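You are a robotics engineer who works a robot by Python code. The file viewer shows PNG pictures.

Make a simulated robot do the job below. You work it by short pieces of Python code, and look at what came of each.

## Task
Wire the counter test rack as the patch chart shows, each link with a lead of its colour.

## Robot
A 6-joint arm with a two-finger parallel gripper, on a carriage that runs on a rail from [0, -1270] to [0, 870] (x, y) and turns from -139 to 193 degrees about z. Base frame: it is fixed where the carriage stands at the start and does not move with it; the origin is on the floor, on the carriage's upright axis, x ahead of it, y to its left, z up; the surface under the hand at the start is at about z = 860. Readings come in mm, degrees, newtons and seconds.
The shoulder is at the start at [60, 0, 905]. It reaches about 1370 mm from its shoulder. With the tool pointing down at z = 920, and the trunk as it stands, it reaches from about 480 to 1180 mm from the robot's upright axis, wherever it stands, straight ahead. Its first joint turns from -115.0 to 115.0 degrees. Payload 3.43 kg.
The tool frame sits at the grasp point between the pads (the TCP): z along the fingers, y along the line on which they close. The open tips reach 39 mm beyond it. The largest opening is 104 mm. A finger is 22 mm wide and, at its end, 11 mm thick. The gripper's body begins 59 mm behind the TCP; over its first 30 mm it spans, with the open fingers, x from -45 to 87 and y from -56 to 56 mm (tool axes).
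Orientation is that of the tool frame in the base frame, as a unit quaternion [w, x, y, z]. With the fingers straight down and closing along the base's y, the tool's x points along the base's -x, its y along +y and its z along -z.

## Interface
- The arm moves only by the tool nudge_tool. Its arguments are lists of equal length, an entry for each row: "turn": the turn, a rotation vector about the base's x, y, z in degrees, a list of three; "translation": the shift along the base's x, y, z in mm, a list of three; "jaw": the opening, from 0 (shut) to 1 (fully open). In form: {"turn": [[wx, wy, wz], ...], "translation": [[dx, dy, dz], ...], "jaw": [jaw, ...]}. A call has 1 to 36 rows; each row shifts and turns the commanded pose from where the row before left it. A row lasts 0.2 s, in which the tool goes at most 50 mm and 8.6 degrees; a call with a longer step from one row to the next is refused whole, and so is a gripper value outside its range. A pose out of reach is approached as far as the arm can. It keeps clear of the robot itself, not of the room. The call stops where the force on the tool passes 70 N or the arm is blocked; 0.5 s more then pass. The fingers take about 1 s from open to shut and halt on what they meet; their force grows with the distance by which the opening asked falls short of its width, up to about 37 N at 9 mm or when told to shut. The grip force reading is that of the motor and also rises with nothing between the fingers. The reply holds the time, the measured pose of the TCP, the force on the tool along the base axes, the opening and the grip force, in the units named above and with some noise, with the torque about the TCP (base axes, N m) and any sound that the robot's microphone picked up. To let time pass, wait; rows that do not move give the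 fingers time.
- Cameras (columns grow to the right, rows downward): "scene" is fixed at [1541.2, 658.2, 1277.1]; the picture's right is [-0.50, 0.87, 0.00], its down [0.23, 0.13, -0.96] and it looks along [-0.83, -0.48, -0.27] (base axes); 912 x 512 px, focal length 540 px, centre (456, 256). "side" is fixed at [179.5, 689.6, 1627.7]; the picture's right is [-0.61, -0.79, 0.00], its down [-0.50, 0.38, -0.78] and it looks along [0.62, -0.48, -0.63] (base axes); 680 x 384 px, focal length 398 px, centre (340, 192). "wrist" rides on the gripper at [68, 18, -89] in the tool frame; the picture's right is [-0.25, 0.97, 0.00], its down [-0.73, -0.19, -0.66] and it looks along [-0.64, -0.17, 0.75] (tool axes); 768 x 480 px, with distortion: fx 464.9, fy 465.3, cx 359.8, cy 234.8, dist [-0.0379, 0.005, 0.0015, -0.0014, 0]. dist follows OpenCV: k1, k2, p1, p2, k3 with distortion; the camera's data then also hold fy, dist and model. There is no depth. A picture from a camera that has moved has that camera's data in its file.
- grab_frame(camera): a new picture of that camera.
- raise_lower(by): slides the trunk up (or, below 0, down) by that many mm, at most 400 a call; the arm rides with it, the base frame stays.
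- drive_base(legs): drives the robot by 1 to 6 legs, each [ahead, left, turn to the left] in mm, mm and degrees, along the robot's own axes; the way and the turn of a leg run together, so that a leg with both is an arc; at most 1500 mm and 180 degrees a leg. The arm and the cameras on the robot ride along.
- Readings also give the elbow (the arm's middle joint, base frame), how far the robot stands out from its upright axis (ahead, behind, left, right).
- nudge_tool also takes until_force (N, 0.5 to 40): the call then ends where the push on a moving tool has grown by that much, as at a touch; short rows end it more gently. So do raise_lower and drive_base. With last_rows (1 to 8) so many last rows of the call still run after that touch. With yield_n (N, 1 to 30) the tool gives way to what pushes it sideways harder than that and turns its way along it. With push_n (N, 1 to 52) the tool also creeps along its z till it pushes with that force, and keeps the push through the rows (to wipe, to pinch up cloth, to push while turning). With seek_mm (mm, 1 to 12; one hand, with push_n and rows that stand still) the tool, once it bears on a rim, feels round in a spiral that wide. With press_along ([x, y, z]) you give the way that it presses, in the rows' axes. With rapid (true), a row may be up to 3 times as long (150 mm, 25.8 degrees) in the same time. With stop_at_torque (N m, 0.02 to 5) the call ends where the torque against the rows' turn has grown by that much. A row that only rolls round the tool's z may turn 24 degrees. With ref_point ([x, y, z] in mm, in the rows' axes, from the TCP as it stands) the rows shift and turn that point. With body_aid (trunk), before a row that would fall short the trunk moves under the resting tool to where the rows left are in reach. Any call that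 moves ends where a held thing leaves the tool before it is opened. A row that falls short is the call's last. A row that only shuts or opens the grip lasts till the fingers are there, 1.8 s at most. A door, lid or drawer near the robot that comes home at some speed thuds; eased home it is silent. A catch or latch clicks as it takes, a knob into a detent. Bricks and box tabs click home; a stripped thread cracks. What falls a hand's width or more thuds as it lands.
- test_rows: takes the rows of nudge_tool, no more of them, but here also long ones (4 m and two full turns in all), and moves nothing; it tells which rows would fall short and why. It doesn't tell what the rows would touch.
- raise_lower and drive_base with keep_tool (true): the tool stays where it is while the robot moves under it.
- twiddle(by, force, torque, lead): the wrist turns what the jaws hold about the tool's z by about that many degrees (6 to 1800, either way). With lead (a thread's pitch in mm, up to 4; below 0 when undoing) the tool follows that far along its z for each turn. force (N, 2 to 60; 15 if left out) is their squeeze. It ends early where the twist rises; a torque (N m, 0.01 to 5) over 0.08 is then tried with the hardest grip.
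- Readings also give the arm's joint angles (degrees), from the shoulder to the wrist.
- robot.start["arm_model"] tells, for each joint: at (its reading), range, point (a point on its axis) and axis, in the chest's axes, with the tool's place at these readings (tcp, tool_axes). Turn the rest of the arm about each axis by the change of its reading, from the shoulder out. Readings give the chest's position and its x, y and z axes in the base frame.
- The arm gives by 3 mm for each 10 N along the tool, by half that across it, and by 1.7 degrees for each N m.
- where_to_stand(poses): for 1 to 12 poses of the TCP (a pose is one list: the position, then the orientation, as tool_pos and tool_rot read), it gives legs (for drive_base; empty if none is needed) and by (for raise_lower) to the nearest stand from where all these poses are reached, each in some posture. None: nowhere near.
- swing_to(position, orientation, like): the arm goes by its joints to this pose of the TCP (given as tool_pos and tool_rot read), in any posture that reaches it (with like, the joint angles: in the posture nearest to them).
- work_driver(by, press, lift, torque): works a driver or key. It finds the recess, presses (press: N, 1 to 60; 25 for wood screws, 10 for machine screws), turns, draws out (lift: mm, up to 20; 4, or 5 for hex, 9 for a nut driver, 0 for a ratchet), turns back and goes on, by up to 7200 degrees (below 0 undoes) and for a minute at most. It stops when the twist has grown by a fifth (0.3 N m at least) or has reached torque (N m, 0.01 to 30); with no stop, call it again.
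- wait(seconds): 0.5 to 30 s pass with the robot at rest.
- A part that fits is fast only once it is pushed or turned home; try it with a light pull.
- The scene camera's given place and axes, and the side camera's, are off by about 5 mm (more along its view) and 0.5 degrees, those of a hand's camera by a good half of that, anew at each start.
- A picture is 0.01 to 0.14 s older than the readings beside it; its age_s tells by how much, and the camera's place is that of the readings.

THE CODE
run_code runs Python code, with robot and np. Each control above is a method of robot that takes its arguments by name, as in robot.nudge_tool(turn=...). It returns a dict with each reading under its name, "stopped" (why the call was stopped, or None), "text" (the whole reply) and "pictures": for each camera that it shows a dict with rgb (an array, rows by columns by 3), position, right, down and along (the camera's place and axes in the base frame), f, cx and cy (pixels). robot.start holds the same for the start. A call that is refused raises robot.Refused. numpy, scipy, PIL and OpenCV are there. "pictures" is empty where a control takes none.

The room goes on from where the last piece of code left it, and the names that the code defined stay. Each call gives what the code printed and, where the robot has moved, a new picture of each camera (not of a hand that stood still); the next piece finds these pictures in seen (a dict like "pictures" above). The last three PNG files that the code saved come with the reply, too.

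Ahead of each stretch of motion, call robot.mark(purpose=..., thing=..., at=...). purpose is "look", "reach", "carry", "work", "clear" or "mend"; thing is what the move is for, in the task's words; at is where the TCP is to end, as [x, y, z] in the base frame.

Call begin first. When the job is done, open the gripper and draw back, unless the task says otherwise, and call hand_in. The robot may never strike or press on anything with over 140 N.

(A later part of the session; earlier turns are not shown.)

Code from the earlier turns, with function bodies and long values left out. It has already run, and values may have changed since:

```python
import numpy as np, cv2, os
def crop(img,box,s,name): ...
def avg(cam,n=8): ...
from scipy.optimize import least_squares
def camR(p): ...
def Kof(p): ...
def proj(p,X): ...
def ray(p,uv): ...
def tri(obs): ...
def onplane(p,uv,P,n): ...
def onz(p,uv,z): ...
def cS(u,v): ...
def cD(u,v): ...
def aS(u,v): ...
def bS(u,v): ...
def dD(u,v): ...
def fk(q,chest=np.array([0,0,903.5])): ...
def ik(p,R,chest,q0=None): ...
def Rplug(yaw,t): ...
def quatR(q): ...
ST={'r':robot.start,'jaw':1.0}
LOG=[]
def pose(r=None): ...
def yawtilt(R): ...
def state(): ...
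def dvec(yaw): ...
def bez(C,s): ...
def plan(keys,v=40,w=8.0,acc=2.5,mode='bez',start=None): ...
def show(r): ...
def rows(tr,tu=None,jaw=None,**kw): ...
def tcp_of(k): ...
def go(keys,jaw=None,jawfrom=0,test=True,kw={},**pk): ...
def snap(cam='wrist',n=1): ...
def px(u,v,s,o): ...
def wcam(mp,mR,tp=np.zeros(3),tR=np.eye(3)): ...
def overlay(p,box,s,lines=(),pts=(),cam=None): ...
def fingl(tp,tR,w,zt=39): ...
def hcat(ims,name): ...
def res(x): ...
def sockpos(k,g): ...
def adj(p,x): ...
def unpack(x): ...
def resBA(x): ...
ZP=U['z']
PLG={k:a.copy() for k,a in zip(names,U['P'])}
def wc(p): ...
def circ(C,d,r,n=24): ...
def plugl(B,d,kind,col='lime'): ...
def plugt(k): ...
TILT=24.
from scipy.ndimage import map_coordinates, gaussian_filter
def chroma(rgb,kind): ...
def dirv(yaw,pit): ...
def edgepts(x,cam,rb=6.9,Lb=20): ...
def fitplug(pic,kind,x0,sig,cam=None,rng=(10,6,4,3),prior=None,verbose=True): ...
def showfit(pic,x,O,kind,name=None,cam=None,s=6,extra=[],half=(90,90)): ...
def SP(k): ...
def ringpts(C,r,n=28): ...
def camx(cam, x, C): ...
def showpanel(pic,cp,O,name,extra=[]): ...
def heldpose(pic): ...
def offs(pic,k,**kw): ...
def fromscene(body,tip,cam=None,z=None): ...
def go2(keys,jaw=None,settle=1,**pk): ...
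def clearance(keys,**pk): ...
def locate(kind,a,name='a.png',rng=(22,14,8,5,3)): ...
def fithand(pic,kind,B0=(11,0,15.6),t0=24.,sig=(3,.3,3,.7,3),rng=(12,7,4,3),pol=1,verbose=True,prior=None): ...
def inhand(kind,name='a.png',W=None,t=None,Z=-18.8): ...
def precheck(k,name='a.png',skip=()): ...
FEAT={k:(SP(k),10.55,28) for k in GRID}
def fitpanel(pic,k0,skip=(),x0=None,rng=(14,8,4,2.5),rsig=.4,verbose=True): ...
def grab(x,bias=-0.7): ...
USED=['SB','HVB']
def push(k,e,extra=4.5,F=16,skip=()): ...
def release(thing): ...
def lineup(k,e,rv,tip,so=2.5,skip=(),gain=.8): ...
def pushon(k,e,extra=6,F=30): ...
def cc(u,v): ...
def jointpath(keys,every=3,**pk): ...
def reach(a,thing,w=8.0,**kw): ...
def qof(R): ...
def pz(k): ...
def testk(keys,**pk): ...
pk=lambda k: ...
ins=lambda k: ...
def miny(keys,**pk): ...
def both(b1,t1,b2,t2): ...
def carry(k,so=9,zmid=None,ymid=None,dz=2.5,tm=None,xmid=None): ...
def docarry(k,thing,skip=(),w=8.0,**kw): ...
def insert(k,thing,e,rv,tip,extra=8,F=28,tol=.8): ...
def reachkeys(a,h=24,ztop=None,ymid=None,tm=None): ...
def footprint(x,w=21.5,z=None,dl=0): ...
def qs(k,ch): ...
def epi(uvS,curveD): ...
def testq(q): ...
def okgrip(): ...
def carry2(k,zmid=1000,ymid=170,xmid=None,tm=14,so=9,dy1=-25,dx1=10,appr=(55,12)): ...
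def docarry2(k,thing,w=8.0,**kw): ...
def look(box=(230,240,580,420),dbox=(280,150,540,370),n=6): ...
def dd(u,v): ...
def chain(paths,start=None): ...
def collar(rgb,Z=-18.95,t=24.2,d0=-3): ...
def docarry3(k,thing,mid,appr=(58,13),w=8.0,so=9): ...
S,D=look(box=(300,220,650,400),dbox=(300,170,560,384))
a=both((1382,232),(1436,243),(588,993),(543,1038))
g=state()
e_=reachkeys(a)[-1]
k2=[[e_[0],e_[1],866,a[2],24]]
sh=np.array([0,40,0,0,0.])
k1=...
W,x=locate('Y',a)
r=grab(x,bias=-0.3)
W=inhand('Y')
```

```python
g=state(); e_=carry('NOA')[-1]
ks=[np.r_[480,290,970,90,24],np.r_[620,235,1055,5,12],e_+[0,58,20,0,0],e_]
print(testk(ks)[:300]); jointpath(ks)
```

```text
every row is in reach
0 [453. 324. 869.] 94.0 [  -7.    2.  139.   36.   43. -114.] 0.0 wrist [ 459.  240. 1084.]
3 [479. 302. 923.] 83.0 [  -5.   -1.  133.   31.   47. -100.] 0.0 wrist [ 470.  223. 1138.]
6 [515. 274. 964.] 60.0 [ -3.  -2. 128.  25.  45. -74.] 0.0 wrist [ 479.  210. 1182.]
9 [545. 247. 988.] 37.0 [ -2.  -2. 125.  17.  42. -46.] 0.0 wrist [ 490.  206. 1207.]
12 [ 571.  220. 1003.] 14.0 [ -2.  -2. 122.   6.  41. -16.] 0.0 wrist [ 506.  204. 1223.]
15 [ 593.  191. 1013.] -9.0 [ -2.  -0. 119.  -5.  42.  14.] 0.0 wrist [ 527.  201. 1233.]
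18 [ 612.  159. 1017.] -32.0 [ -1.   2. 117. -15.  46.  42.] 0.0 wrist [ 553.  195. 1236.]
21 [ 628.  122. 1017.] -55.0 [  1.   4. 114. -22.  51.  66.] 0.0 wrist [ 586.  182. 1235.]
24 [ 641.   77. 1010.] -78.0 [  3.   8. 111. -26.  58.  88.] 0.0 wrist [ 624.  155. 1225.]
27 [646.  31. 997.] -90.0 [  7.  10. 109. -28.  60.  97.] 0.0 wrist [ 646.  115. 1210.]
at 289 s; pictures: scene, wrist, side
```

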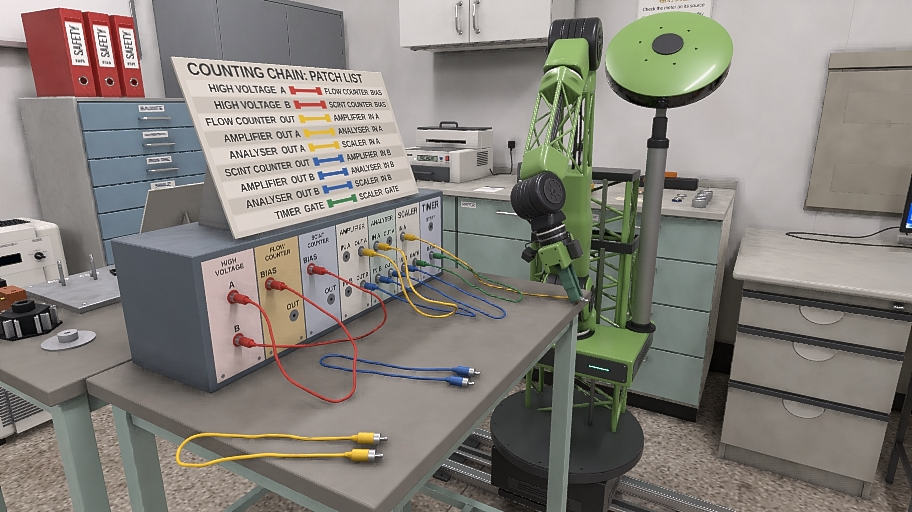

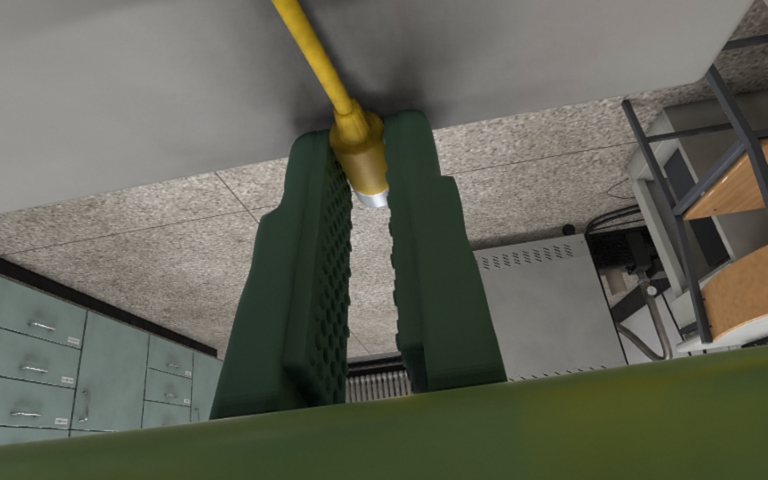

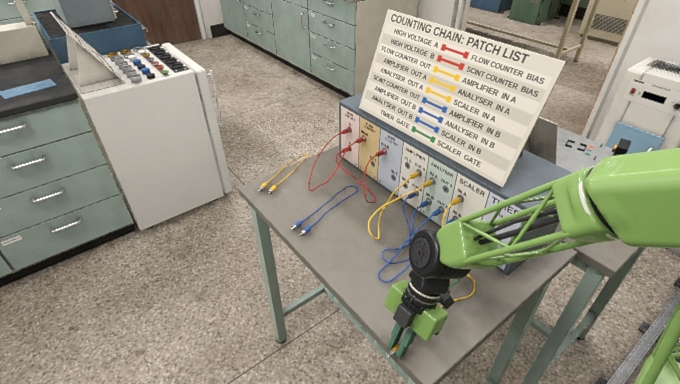

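```python
fitpanel0=fitpanel
def fitpanel(pic,k0,skip=(),x0=None,rng=(14,8,4,2.5),rsig=.4,verbose=True):
    cam0=wc(pic); C=SP(k0); rgb=np.asarray(pic['rgb'],float); gi=gaussian_filter(rgb[...,1],.5)
    dark=(rgb[...,1]>rgb[...,0]*1.25)&(rgb[...,1]>rgb[...,2]*1.08)
    blu=(rgb[...,2]>rgb[...,0]*1.6); yel=(rgb[...,0]>rgb[...,2]*2.3)&(rgb[...,1]>rgb[...,2]*1.9); red=rgb[...,0]>rgb[...,1]*1.7
    dil=lambda m:cv2.dilate(m.astype(np.uint8),np.ones((7,7)))>0
    bad1=dil(dark|blu|yel|red)
    x=np.zeros(6) if x0 is None else np.array(x0[:6],float)
    for Rg in rng:
        cam=camx(cam0,x,C); A=[];O=[];Nn=[];K=[]
        for k,(Ck,rk,nk) in FEAT.items():
            if k in('HVA','HVB','FB','SB'): continue
            cc=(Ck-cam['position'])@camR(cam).T
            if cc[2]<50 or abs(cc[0]/cc[2])>1.0: continue
            P,N=ringpts(Ck,rk,nk); bad=bad1
            vis=np.ones(len(P),bool)
            if k in skip:
                s_=np.linspace(0,1,30)*32/(cam['position'][1]-Ck[1]); L=P[:,None]+s_[None,:,None]*(cam['position']-P)[:,None]
                vis=(np.hypot(L[...,0]-Ck[0],L[...,2]-Ck[2])>8.8).all(1)
            uv=proj(cam,P); tg=np.cross(N,[0,1,0]); t2=proj(cam,P+.2*tg)-uv; n=np.c_[t2[:,1],-t2[:,0]]; n/=np.linalg.norm(n,axis=1)[:,None]; n*=np.sign(np.sum(n*(proj(cam,P+.2*N)-uv),1))[:,None]
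            ss=np.arange(-Rg,Rg+.01,.125); Q=uv[:,None]+ss[None,:,None]*n[:,None]
            sm=lambda I,o:map_coordinates(I,[Q[...,1]+o*n[:,None,1],Q[...,0]+o*n[:,None,0]],order=1,mode='nearest')
            g=(sm(gi,1)-sm(gi,-1))*(1-.3*(ss/Rg)**2); i=g.argmax(1); gm=g.max(1); o=uv+ss[i][:,None]*n
            ok=(gm>9)&(i>0)&(i<len(ss)-1)&(o[:,0]>3)&(o[:,0]<764)&(o[:,1]>3)&(o[:,1]<470)&vis
            oi=np.clip(o.round().astype(int),0,[767,479]); ok&=~bad[oi[:,1],oi[:,0]]
            if ok.sum()>=5: A.append(P[ok]);O.append(o[ok]);Nn.append(n[ok]);K+=[k]*ok.sum()
        A,O,Nn=map(np.concatenate,(A,O,Nn)); K=np.array(K)
        f=lambda y:np.r_[np.sum((proj(camx(cam0,y,C),A)-O)*Nn,1)/.4,y[:3]/5,y[3:6]/rsig]
        so=least_squares(f,x,loss='cauchy' if Rg<9 else 'soft_l1',f_scale=1.5); x=so.x
    sd=np.sqrt(np.diag(np.linalg.inv(so.jac.T@so.jac))); e=np.abs(so.fun[:-6])*.4
    if verbose: print('panel',x,'sd',sd[:3],' '.join('%s:%d/%.2f'%(k,(K==k).sum(),np.median(e[K==k])) for k in dict.fromkeys(K.tolist())))
    return x,camx(cam0,x,C),O
W,e,rv,tip=docarry3('NOA','yellow lead, second plug',[[480,290,970,90,24],[620,235,1055,5,12]],appr=(58,20))
fitpanel0(W,'NOA',skip=USED);
```

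```text
[165. 163. 156. 148. 142. 138. 135. 133. 132. 131. 130. 129. 129. 128. 127. 126. 125. 116. 107. 100.  93.  86.  76.  65.  50.  32.  15.   8.]
27 rows; test: every row is in reach
t 294.7 stopped None G [645.64  28.71 993.85 -89.7   24.42] F [0.6, -0.4, 0.0] M [0.03, 0.01, 0.02] grip 14.1 37.1
    ['mean force: [-0.11, 0.07, -0.04]', "joints allow a turn about the tool's z of: [70.0, -270.0]"]
cmd [645.51  30.76 996.57 -90.    24.19]
panel [ 0.66  0.64  0.89  0.02 -0.06 -0.02] sd [0.03 0.07 0.03] AOA:18/0.12 AOB:11/0.13 NIA:18/0.14 NOA:9/0.13 NIB:19/0.13 NOB:18/0.12 CIA:5/0.01 CIB:19/0.13 CG:12/0.07 TG:17/0.12 s5-:14/0.23
tip to socket [ 0.34 -6.31  0.97] turn [ 0.25  0.   -0.32]
cam in tool [ 66.7   18.27 -89.19]
panel [ 0.84  0.93  1.15 -0.01 -0.08  0.02] sd [0.27 1.42 0.68] NOA:9/0.25 s5-:14/0.11
at 295 s; pictures: scene, wrist, side, a.png, b.png
```

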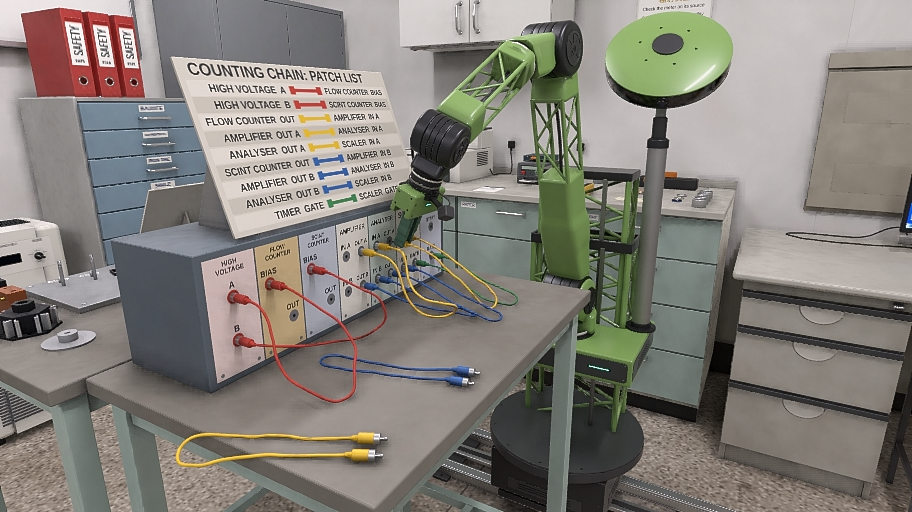

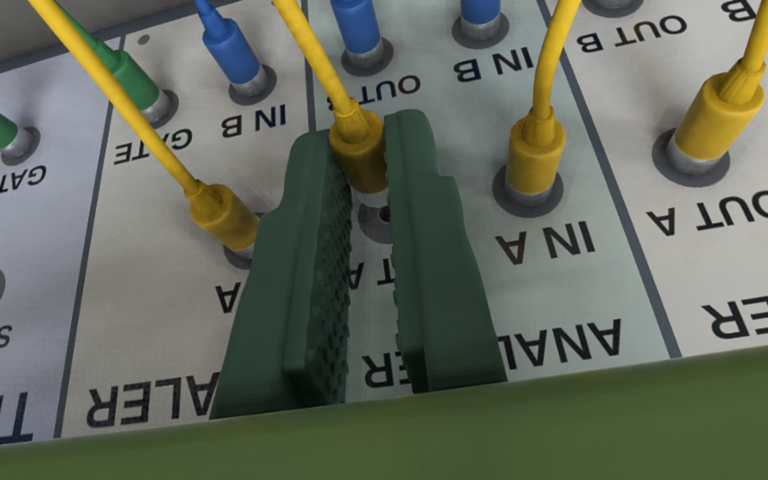

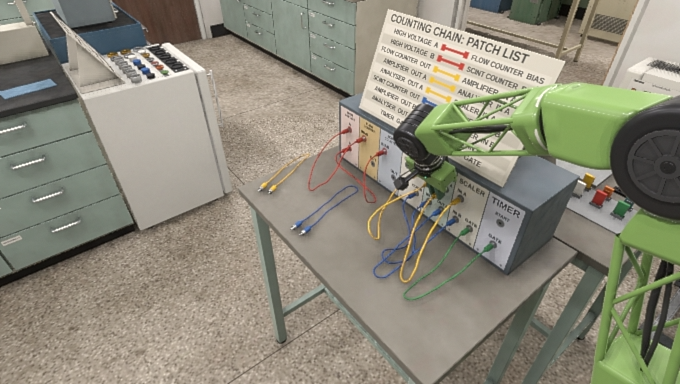

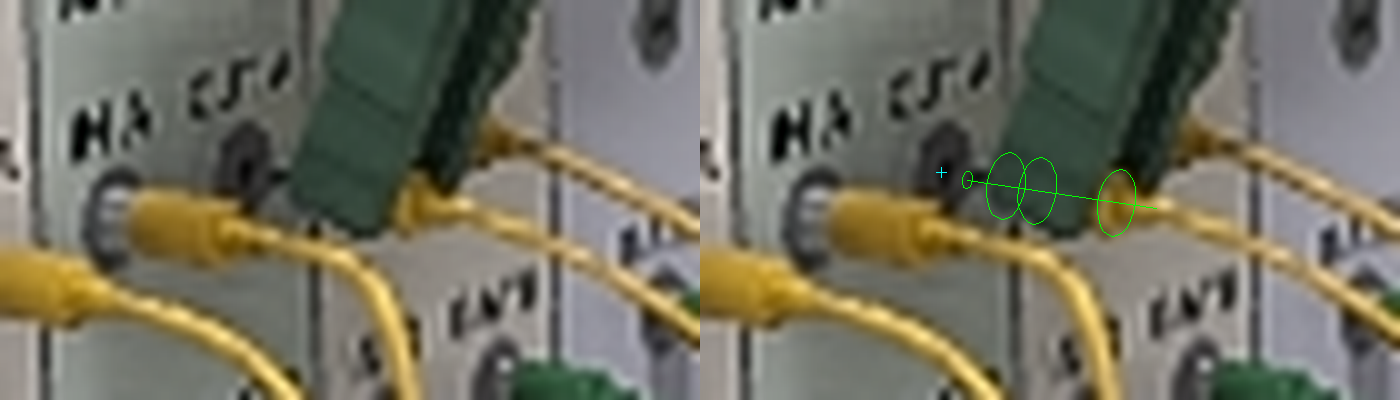

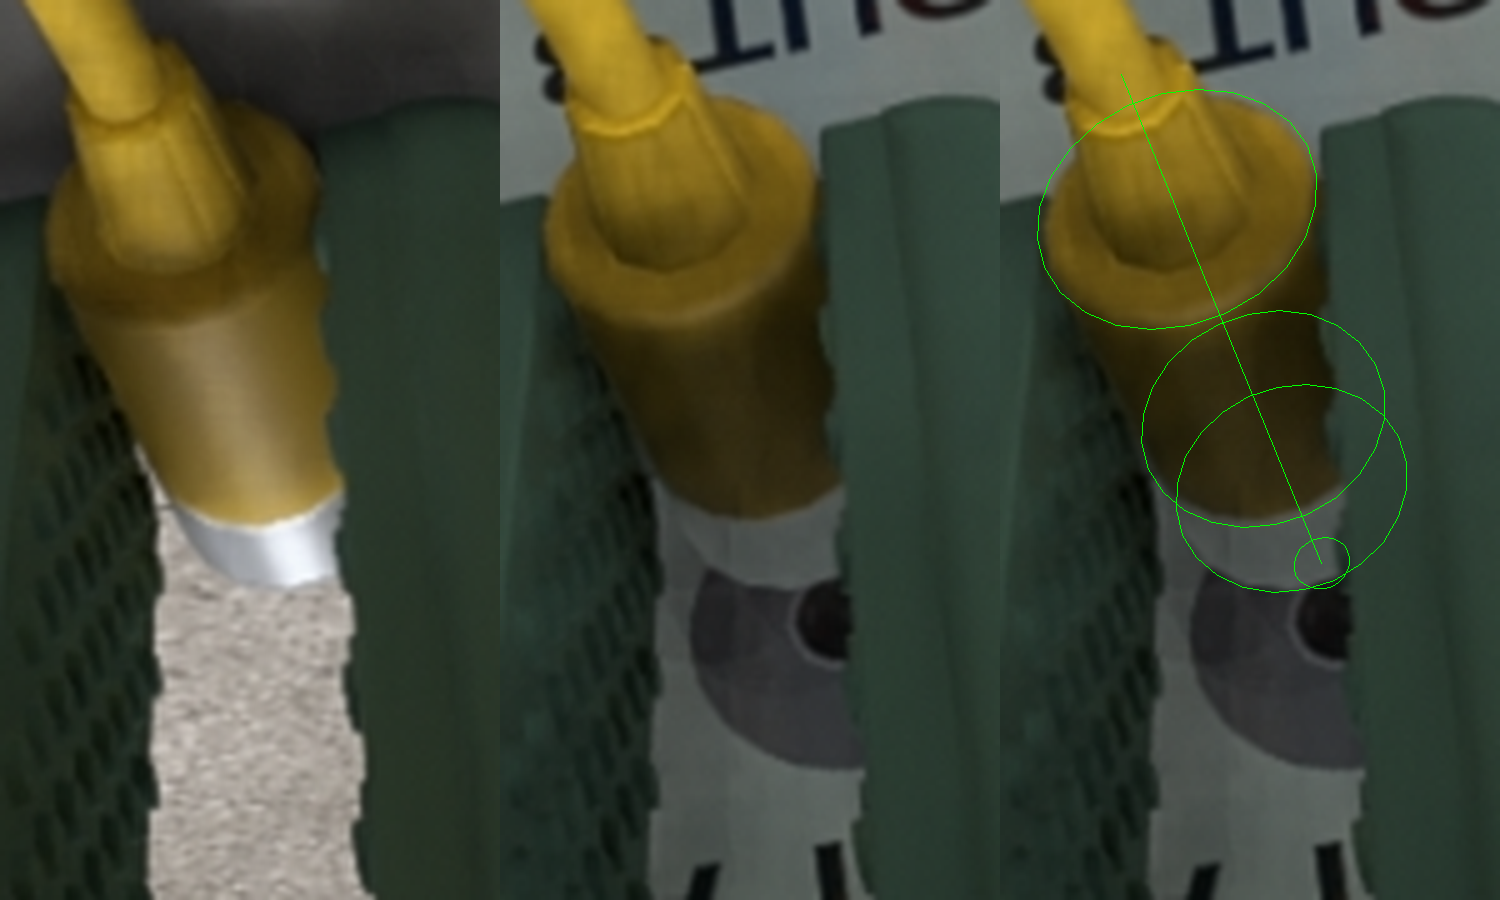

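```python
W,e,rv,tip=insert('NOA','yellow lead, second plug',e,rv,tip,extra=5,F=26,tol=1.2)
```

```text
t 296.7 stopped None G [646.66  11.93 997.19 -89.51  23.75] F [0.7, 17.4, 1.0] M [0.31, 0.0, 0.01] grip 14.1 36.5
    ["joints allow a turn about the tool's z of: [70.0, -260.0]", 'heard: snap']
panel [ 1.42 -0.32  2.73  0.11 -0.03 -0.06] sd [0.03 0.06 0.03] AOA:18/0.13 NIA:18/0.12 NIB:10/0.25 NOB:18/0.13 CIA:16/0.12 CIB:19/0.12 CG:12/0.06 TG:7/0.14 s5-:14/0.11
tip to socket [-0.05  9.51 -0.1 ] turn [-0.33  0.   -0.55]
overshoot 5.490415879875782
at 297 s; pictures: scene, wrist, side, b.png
```

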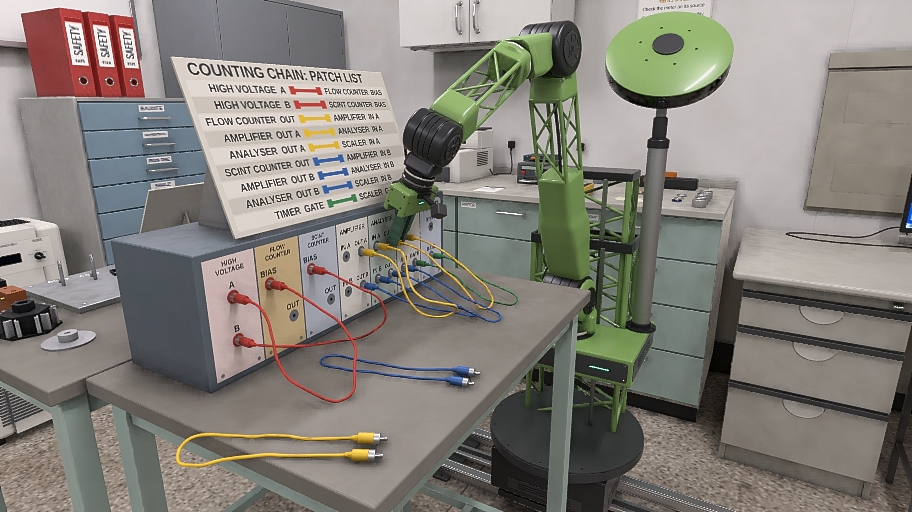

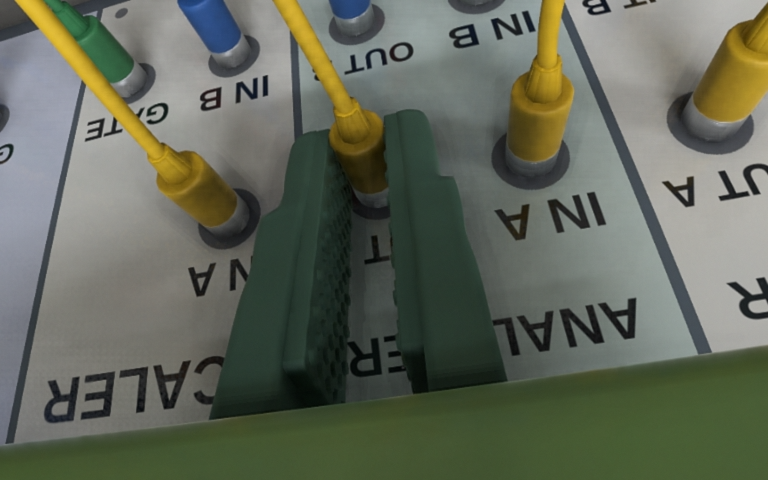

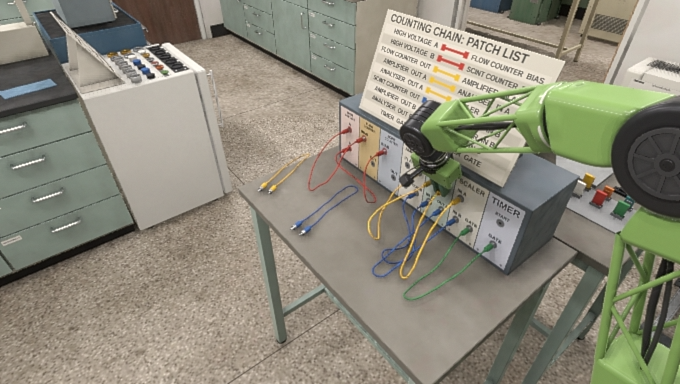

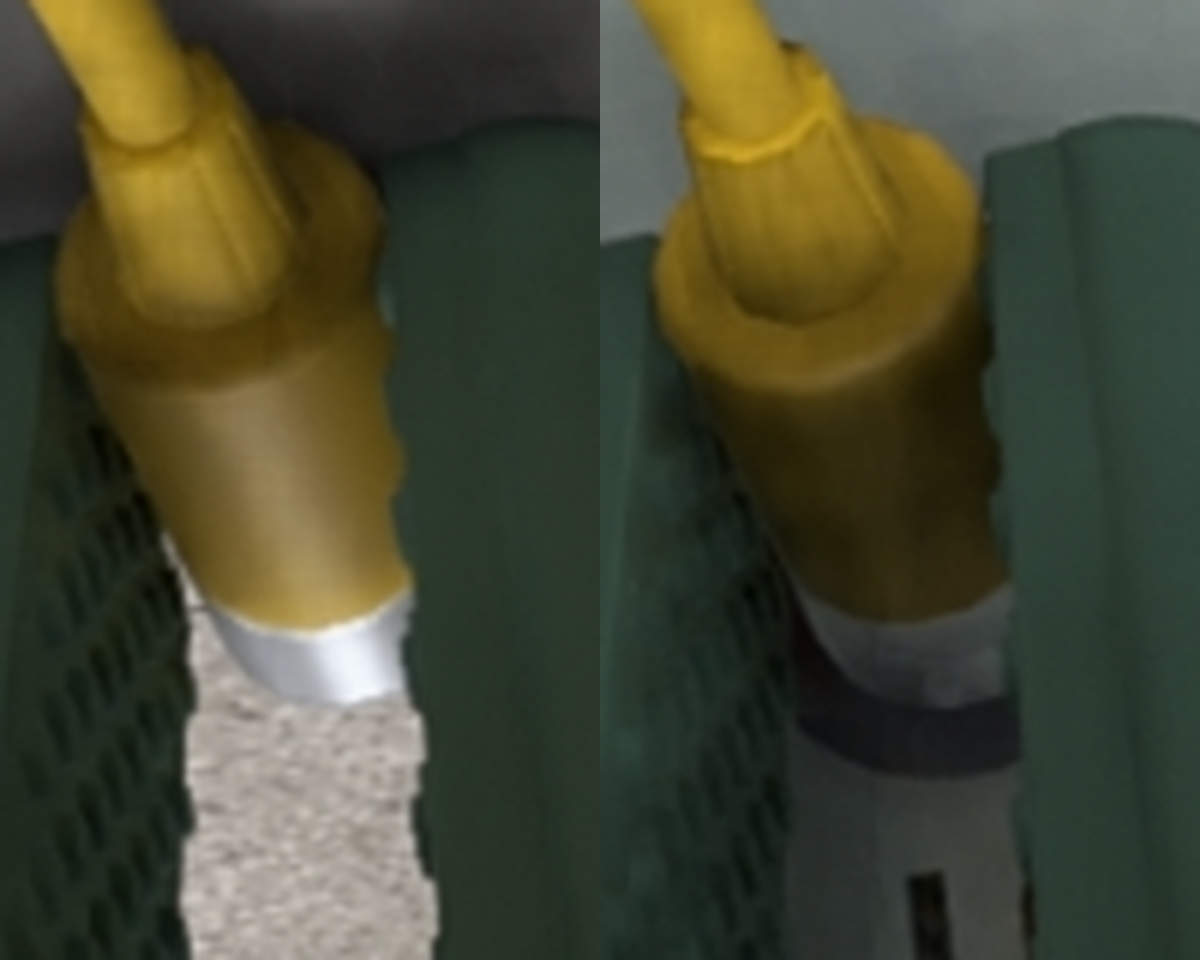

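```python
USED.append('NOA'); r=release('yellow lead, second plug'); S,D=look(n=8)
overlay(D,(285,120,425,250),9).save('a.png')
```

```text
t 297.8 stopped None G [645.8   15.29 996.27 -89.64  24.16] F [-0.3, 0.7, -0.1] M [-0.02, -0.02, -0.01] grip 21.6 0.0
    ["joints allow a turn about the tool's z of: [70.0, -260.0]"]
at 298 s; pictures: scene, wrist, side, c.png, d.png, a.png
```

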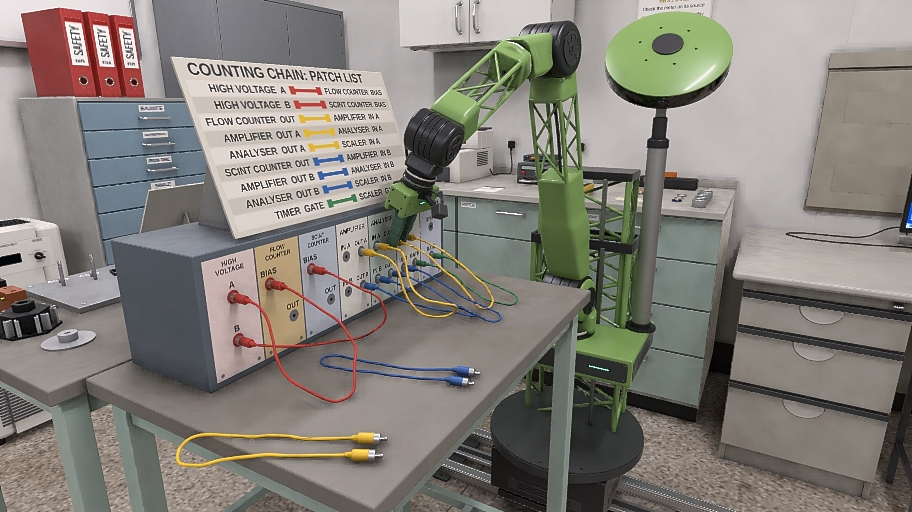

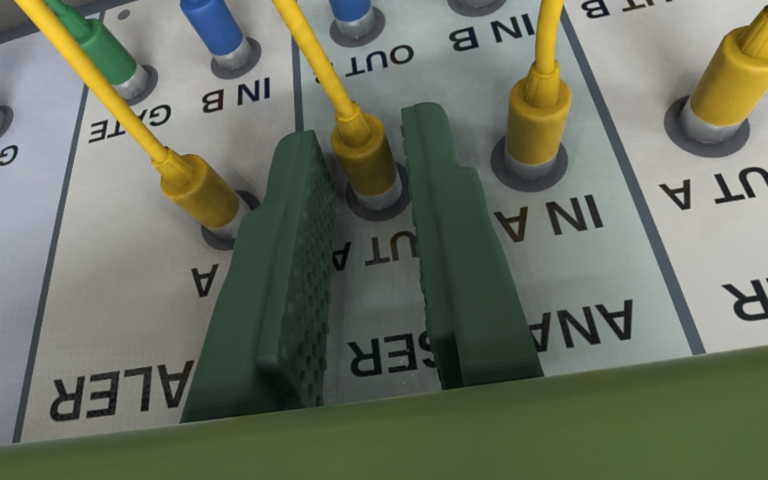

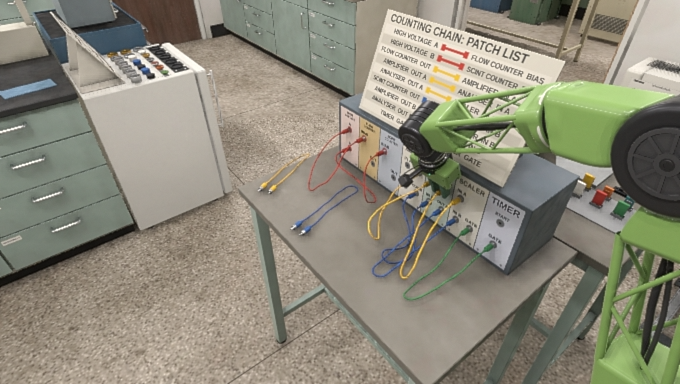

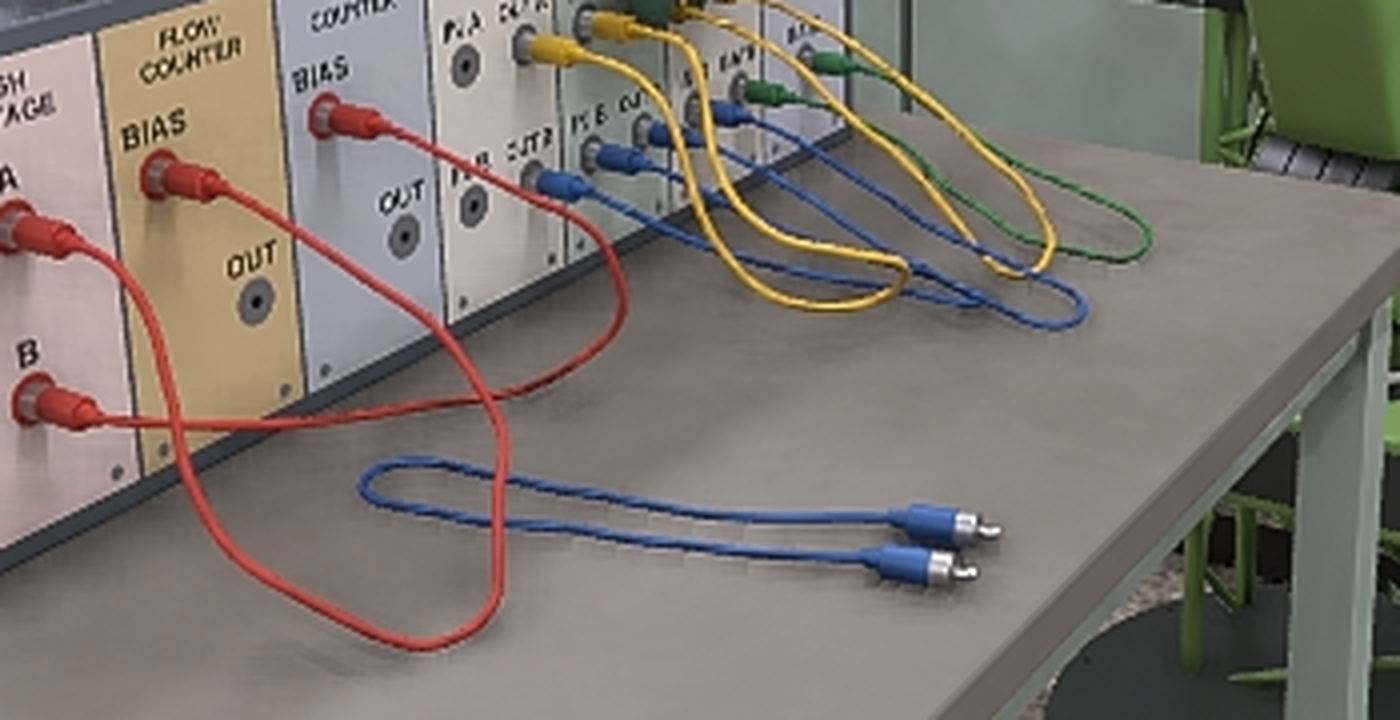

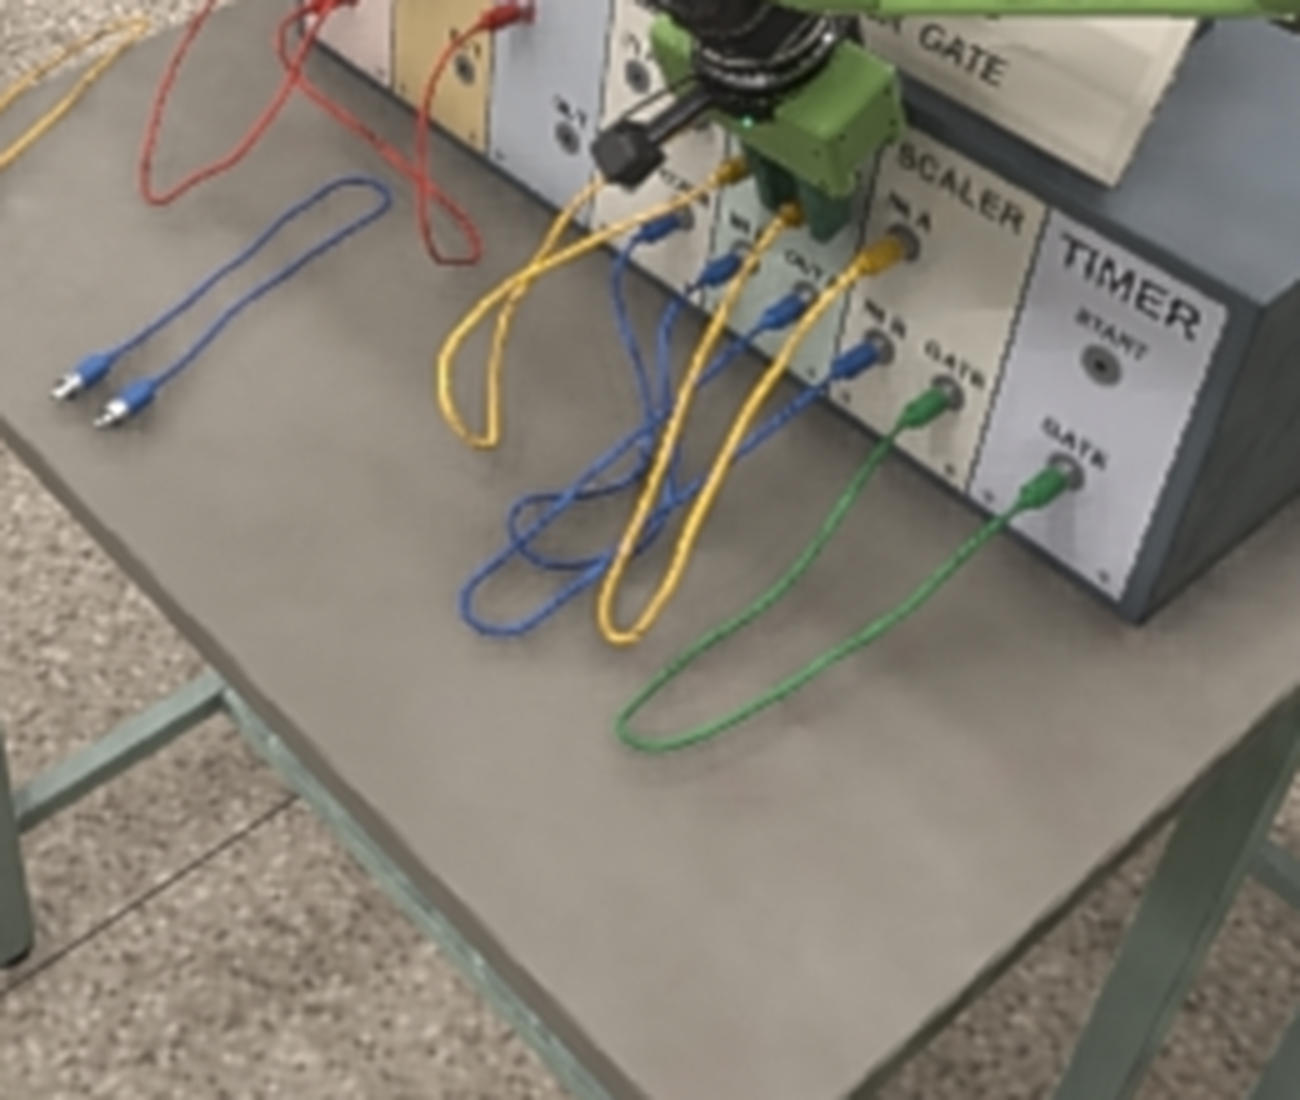

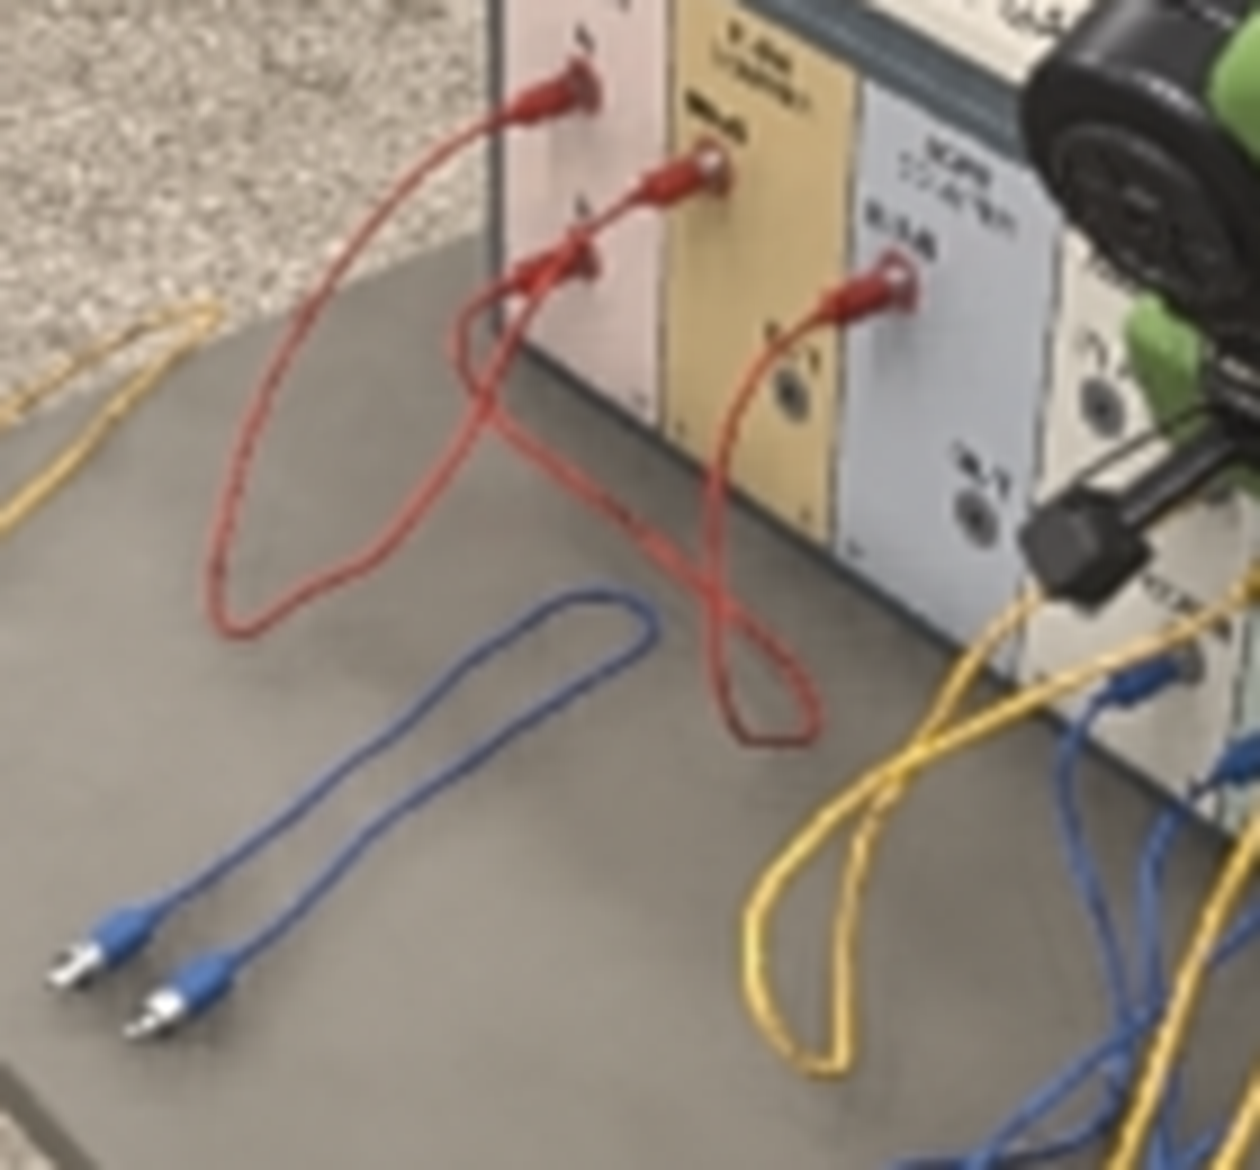

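```python
a=both((928,522),(1000,530),(137,397),(98,423)); print(a,PLG['B1b'])
a=(a+PLG['B1b'])/2
k1=reachkeys(a,ztop=1030,tm=14); print(miny(k1).round(0)); print(testk(k1)[:200])
k2=[[855,270,975,97,24],[815,215,1045,-5,14],[782,85,965,-90,24],[782,32,927,-90,24]]
print(chain([k1,k2])[0][:300])
r=reach(a,'blue lead, first plug',ztop=1030,tm=14); assert r is not None
W,x=locate('B',a)
overlay(W,(200,0,500,260),4,footprint(x),cam=wc(W)).save('b.png')
```

```text
[860.21 269.7  106.4 ] [857.8  269.95  97.39] z 865.5 [0.18, 0.11]
[859.   269.82 100.54] [859.79 270.91 102.87]
[ -8.  -5.  10.  32.  46.  58.  69.  77.  84.  92. 100. 108. 109. 110. 111. 111. 111. 111. 110. 110. 109. 108. 108. 107. 107. 107. 107. 108. 108.]
every row is in reach
every row is in reach
28 rows; test: every row is in reach
t 303.8 stopped None G [859.06 262.8  890.18 101.69  23.95] F [0.1, 0.0, 0.0] M [-0.02, -0.01, -0.03] grip 21.6 0.0
    ["joints allow a turn about the tool's z of: [280.0, -60.0]"]
cmd [860.41 265.47 889.85 101.7   24.  ]
fit [859.36 271.81 865.93 102.27   1.28] sd [0.05 0.44 0.37 0.26 0.33] n 52 of 52 med res 0.19
at 304 s; pictures: scene, wrist, side, a.png, b.png
```

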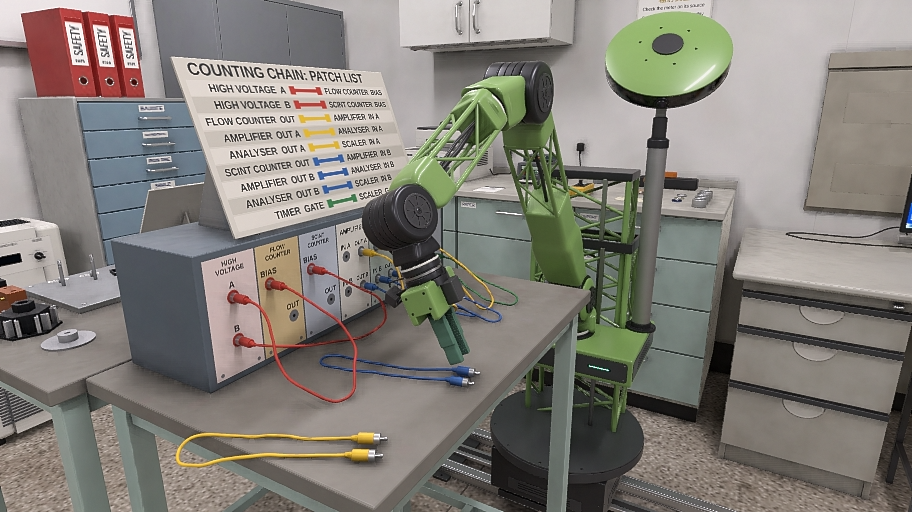

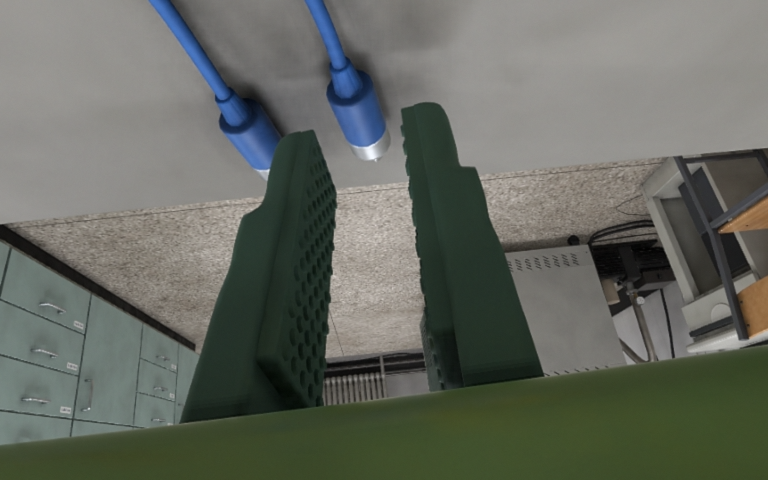

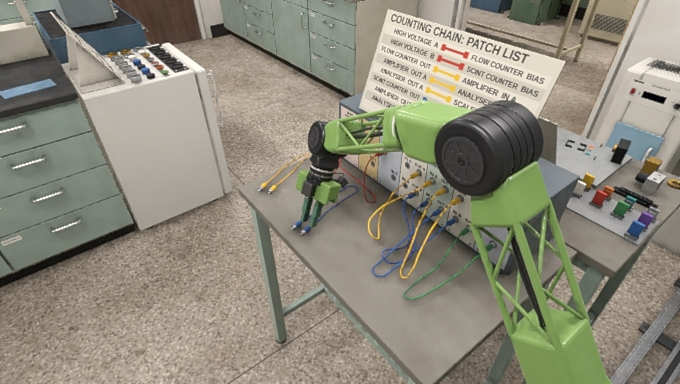

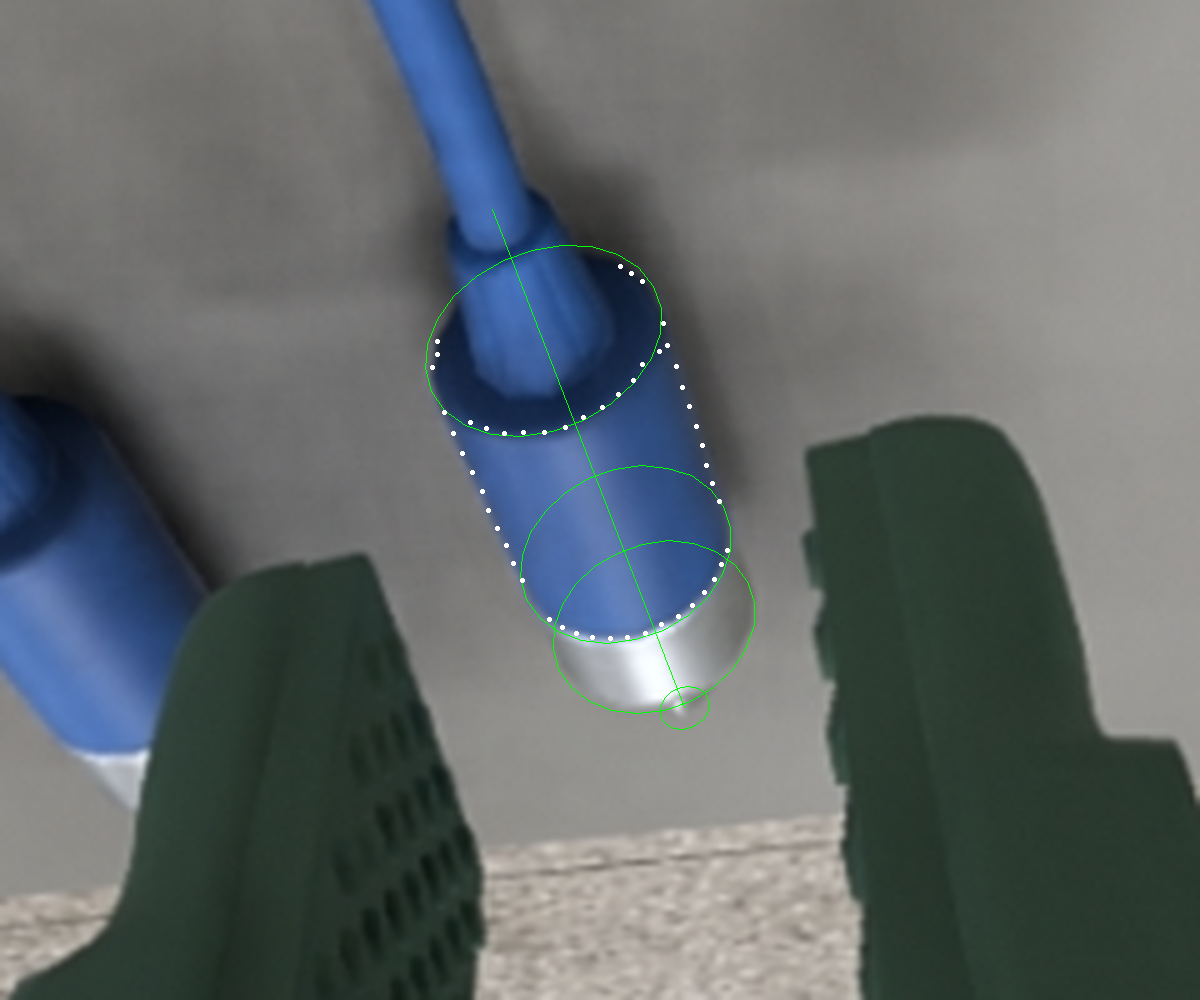

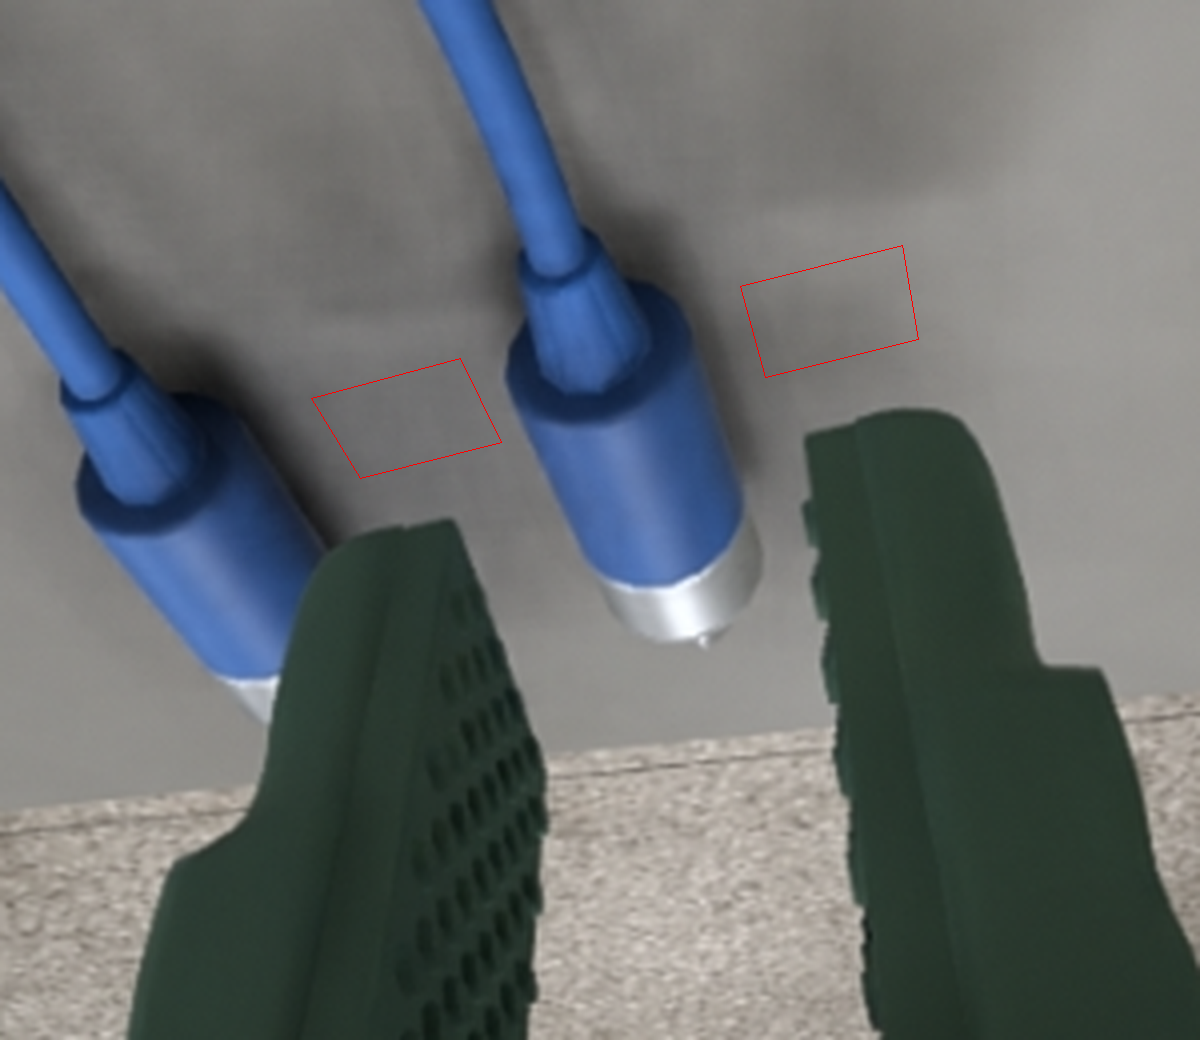

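```python
r=grab(x); W=inhand('B'); assert okgrip()
W,e,rv,tip=docarry3('AIB','blue lead, first plug',[[858,262,975,97,24],[815,205,1045,-5,14]],appr=(50,42))
```

```text
t 307.2 stopped None G [857.73 272.12 867.28 102.25  23.95] F [0.3, -0.3, 4.9] M [0.07, 0.02, 0.02] grip 14.3 36.5
    ["joints allow a turn about the tool's z of: [280.0, -50.0]", 'a touch in row 9; it went on from row 12']
hand fit: lat -0.04 d -5.11 Z -19.22 yaw 0.10 t 25.15 sd [0.15 0.65 0.67 0.41 1.16] n 25 res 0.59
hand fit: lat -0.08 d -5.19 Z -18.94 yaw -0.05 t 24.09 sd [0.06 0.25 0.17 0.25 0.25] n 25 res 0.8
[12.27  0.05 15.28] 24.09 -4.99
[115. 114. 111. 106. 102. 100.  98.  98.  98.  99. 100. 101. 102. 104. 105. 106. 107. 102.  95.  88.  83.  77.  69.  59.  46.  29.  13.   7.]
27 rows; test: every row is in reach
t 313.1 stopped None G [784.53  30.87 926.46 -90.06  24.24] F [0.2, 0.4, -0.5] M [0.04, 0.01, -0.02] grip 14.3 36.8
    ['mean force: [-0.06, -0.46, -0.06]', "joints allow a turn about the tool's z of: [70.0, -270.0]"]
cmd [781.81  30.37 926.62 -90.    24.09]
panel [ 0.97  0.24  2.06  0.14 -0.1  -0.01] sd [0.03 0.05 0.03] SO:28/0.12 AIB:9/0.13 NIB:18/0.13 NOB:14/0.13 s1-:14/0.19 s2-:14/0.25 s2+:14/0.25 s3-:14/0.13 s3+:14/0.19 s4-:8/0.10
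tip to socket [-1.71 -9.26 -0.38] turn [ 0.28 -0.    0.05]
cam in tool [ 67.22  16.88 -88.47]
at 314 s; pictures: scene, wrist, side, a.png, b.png
```

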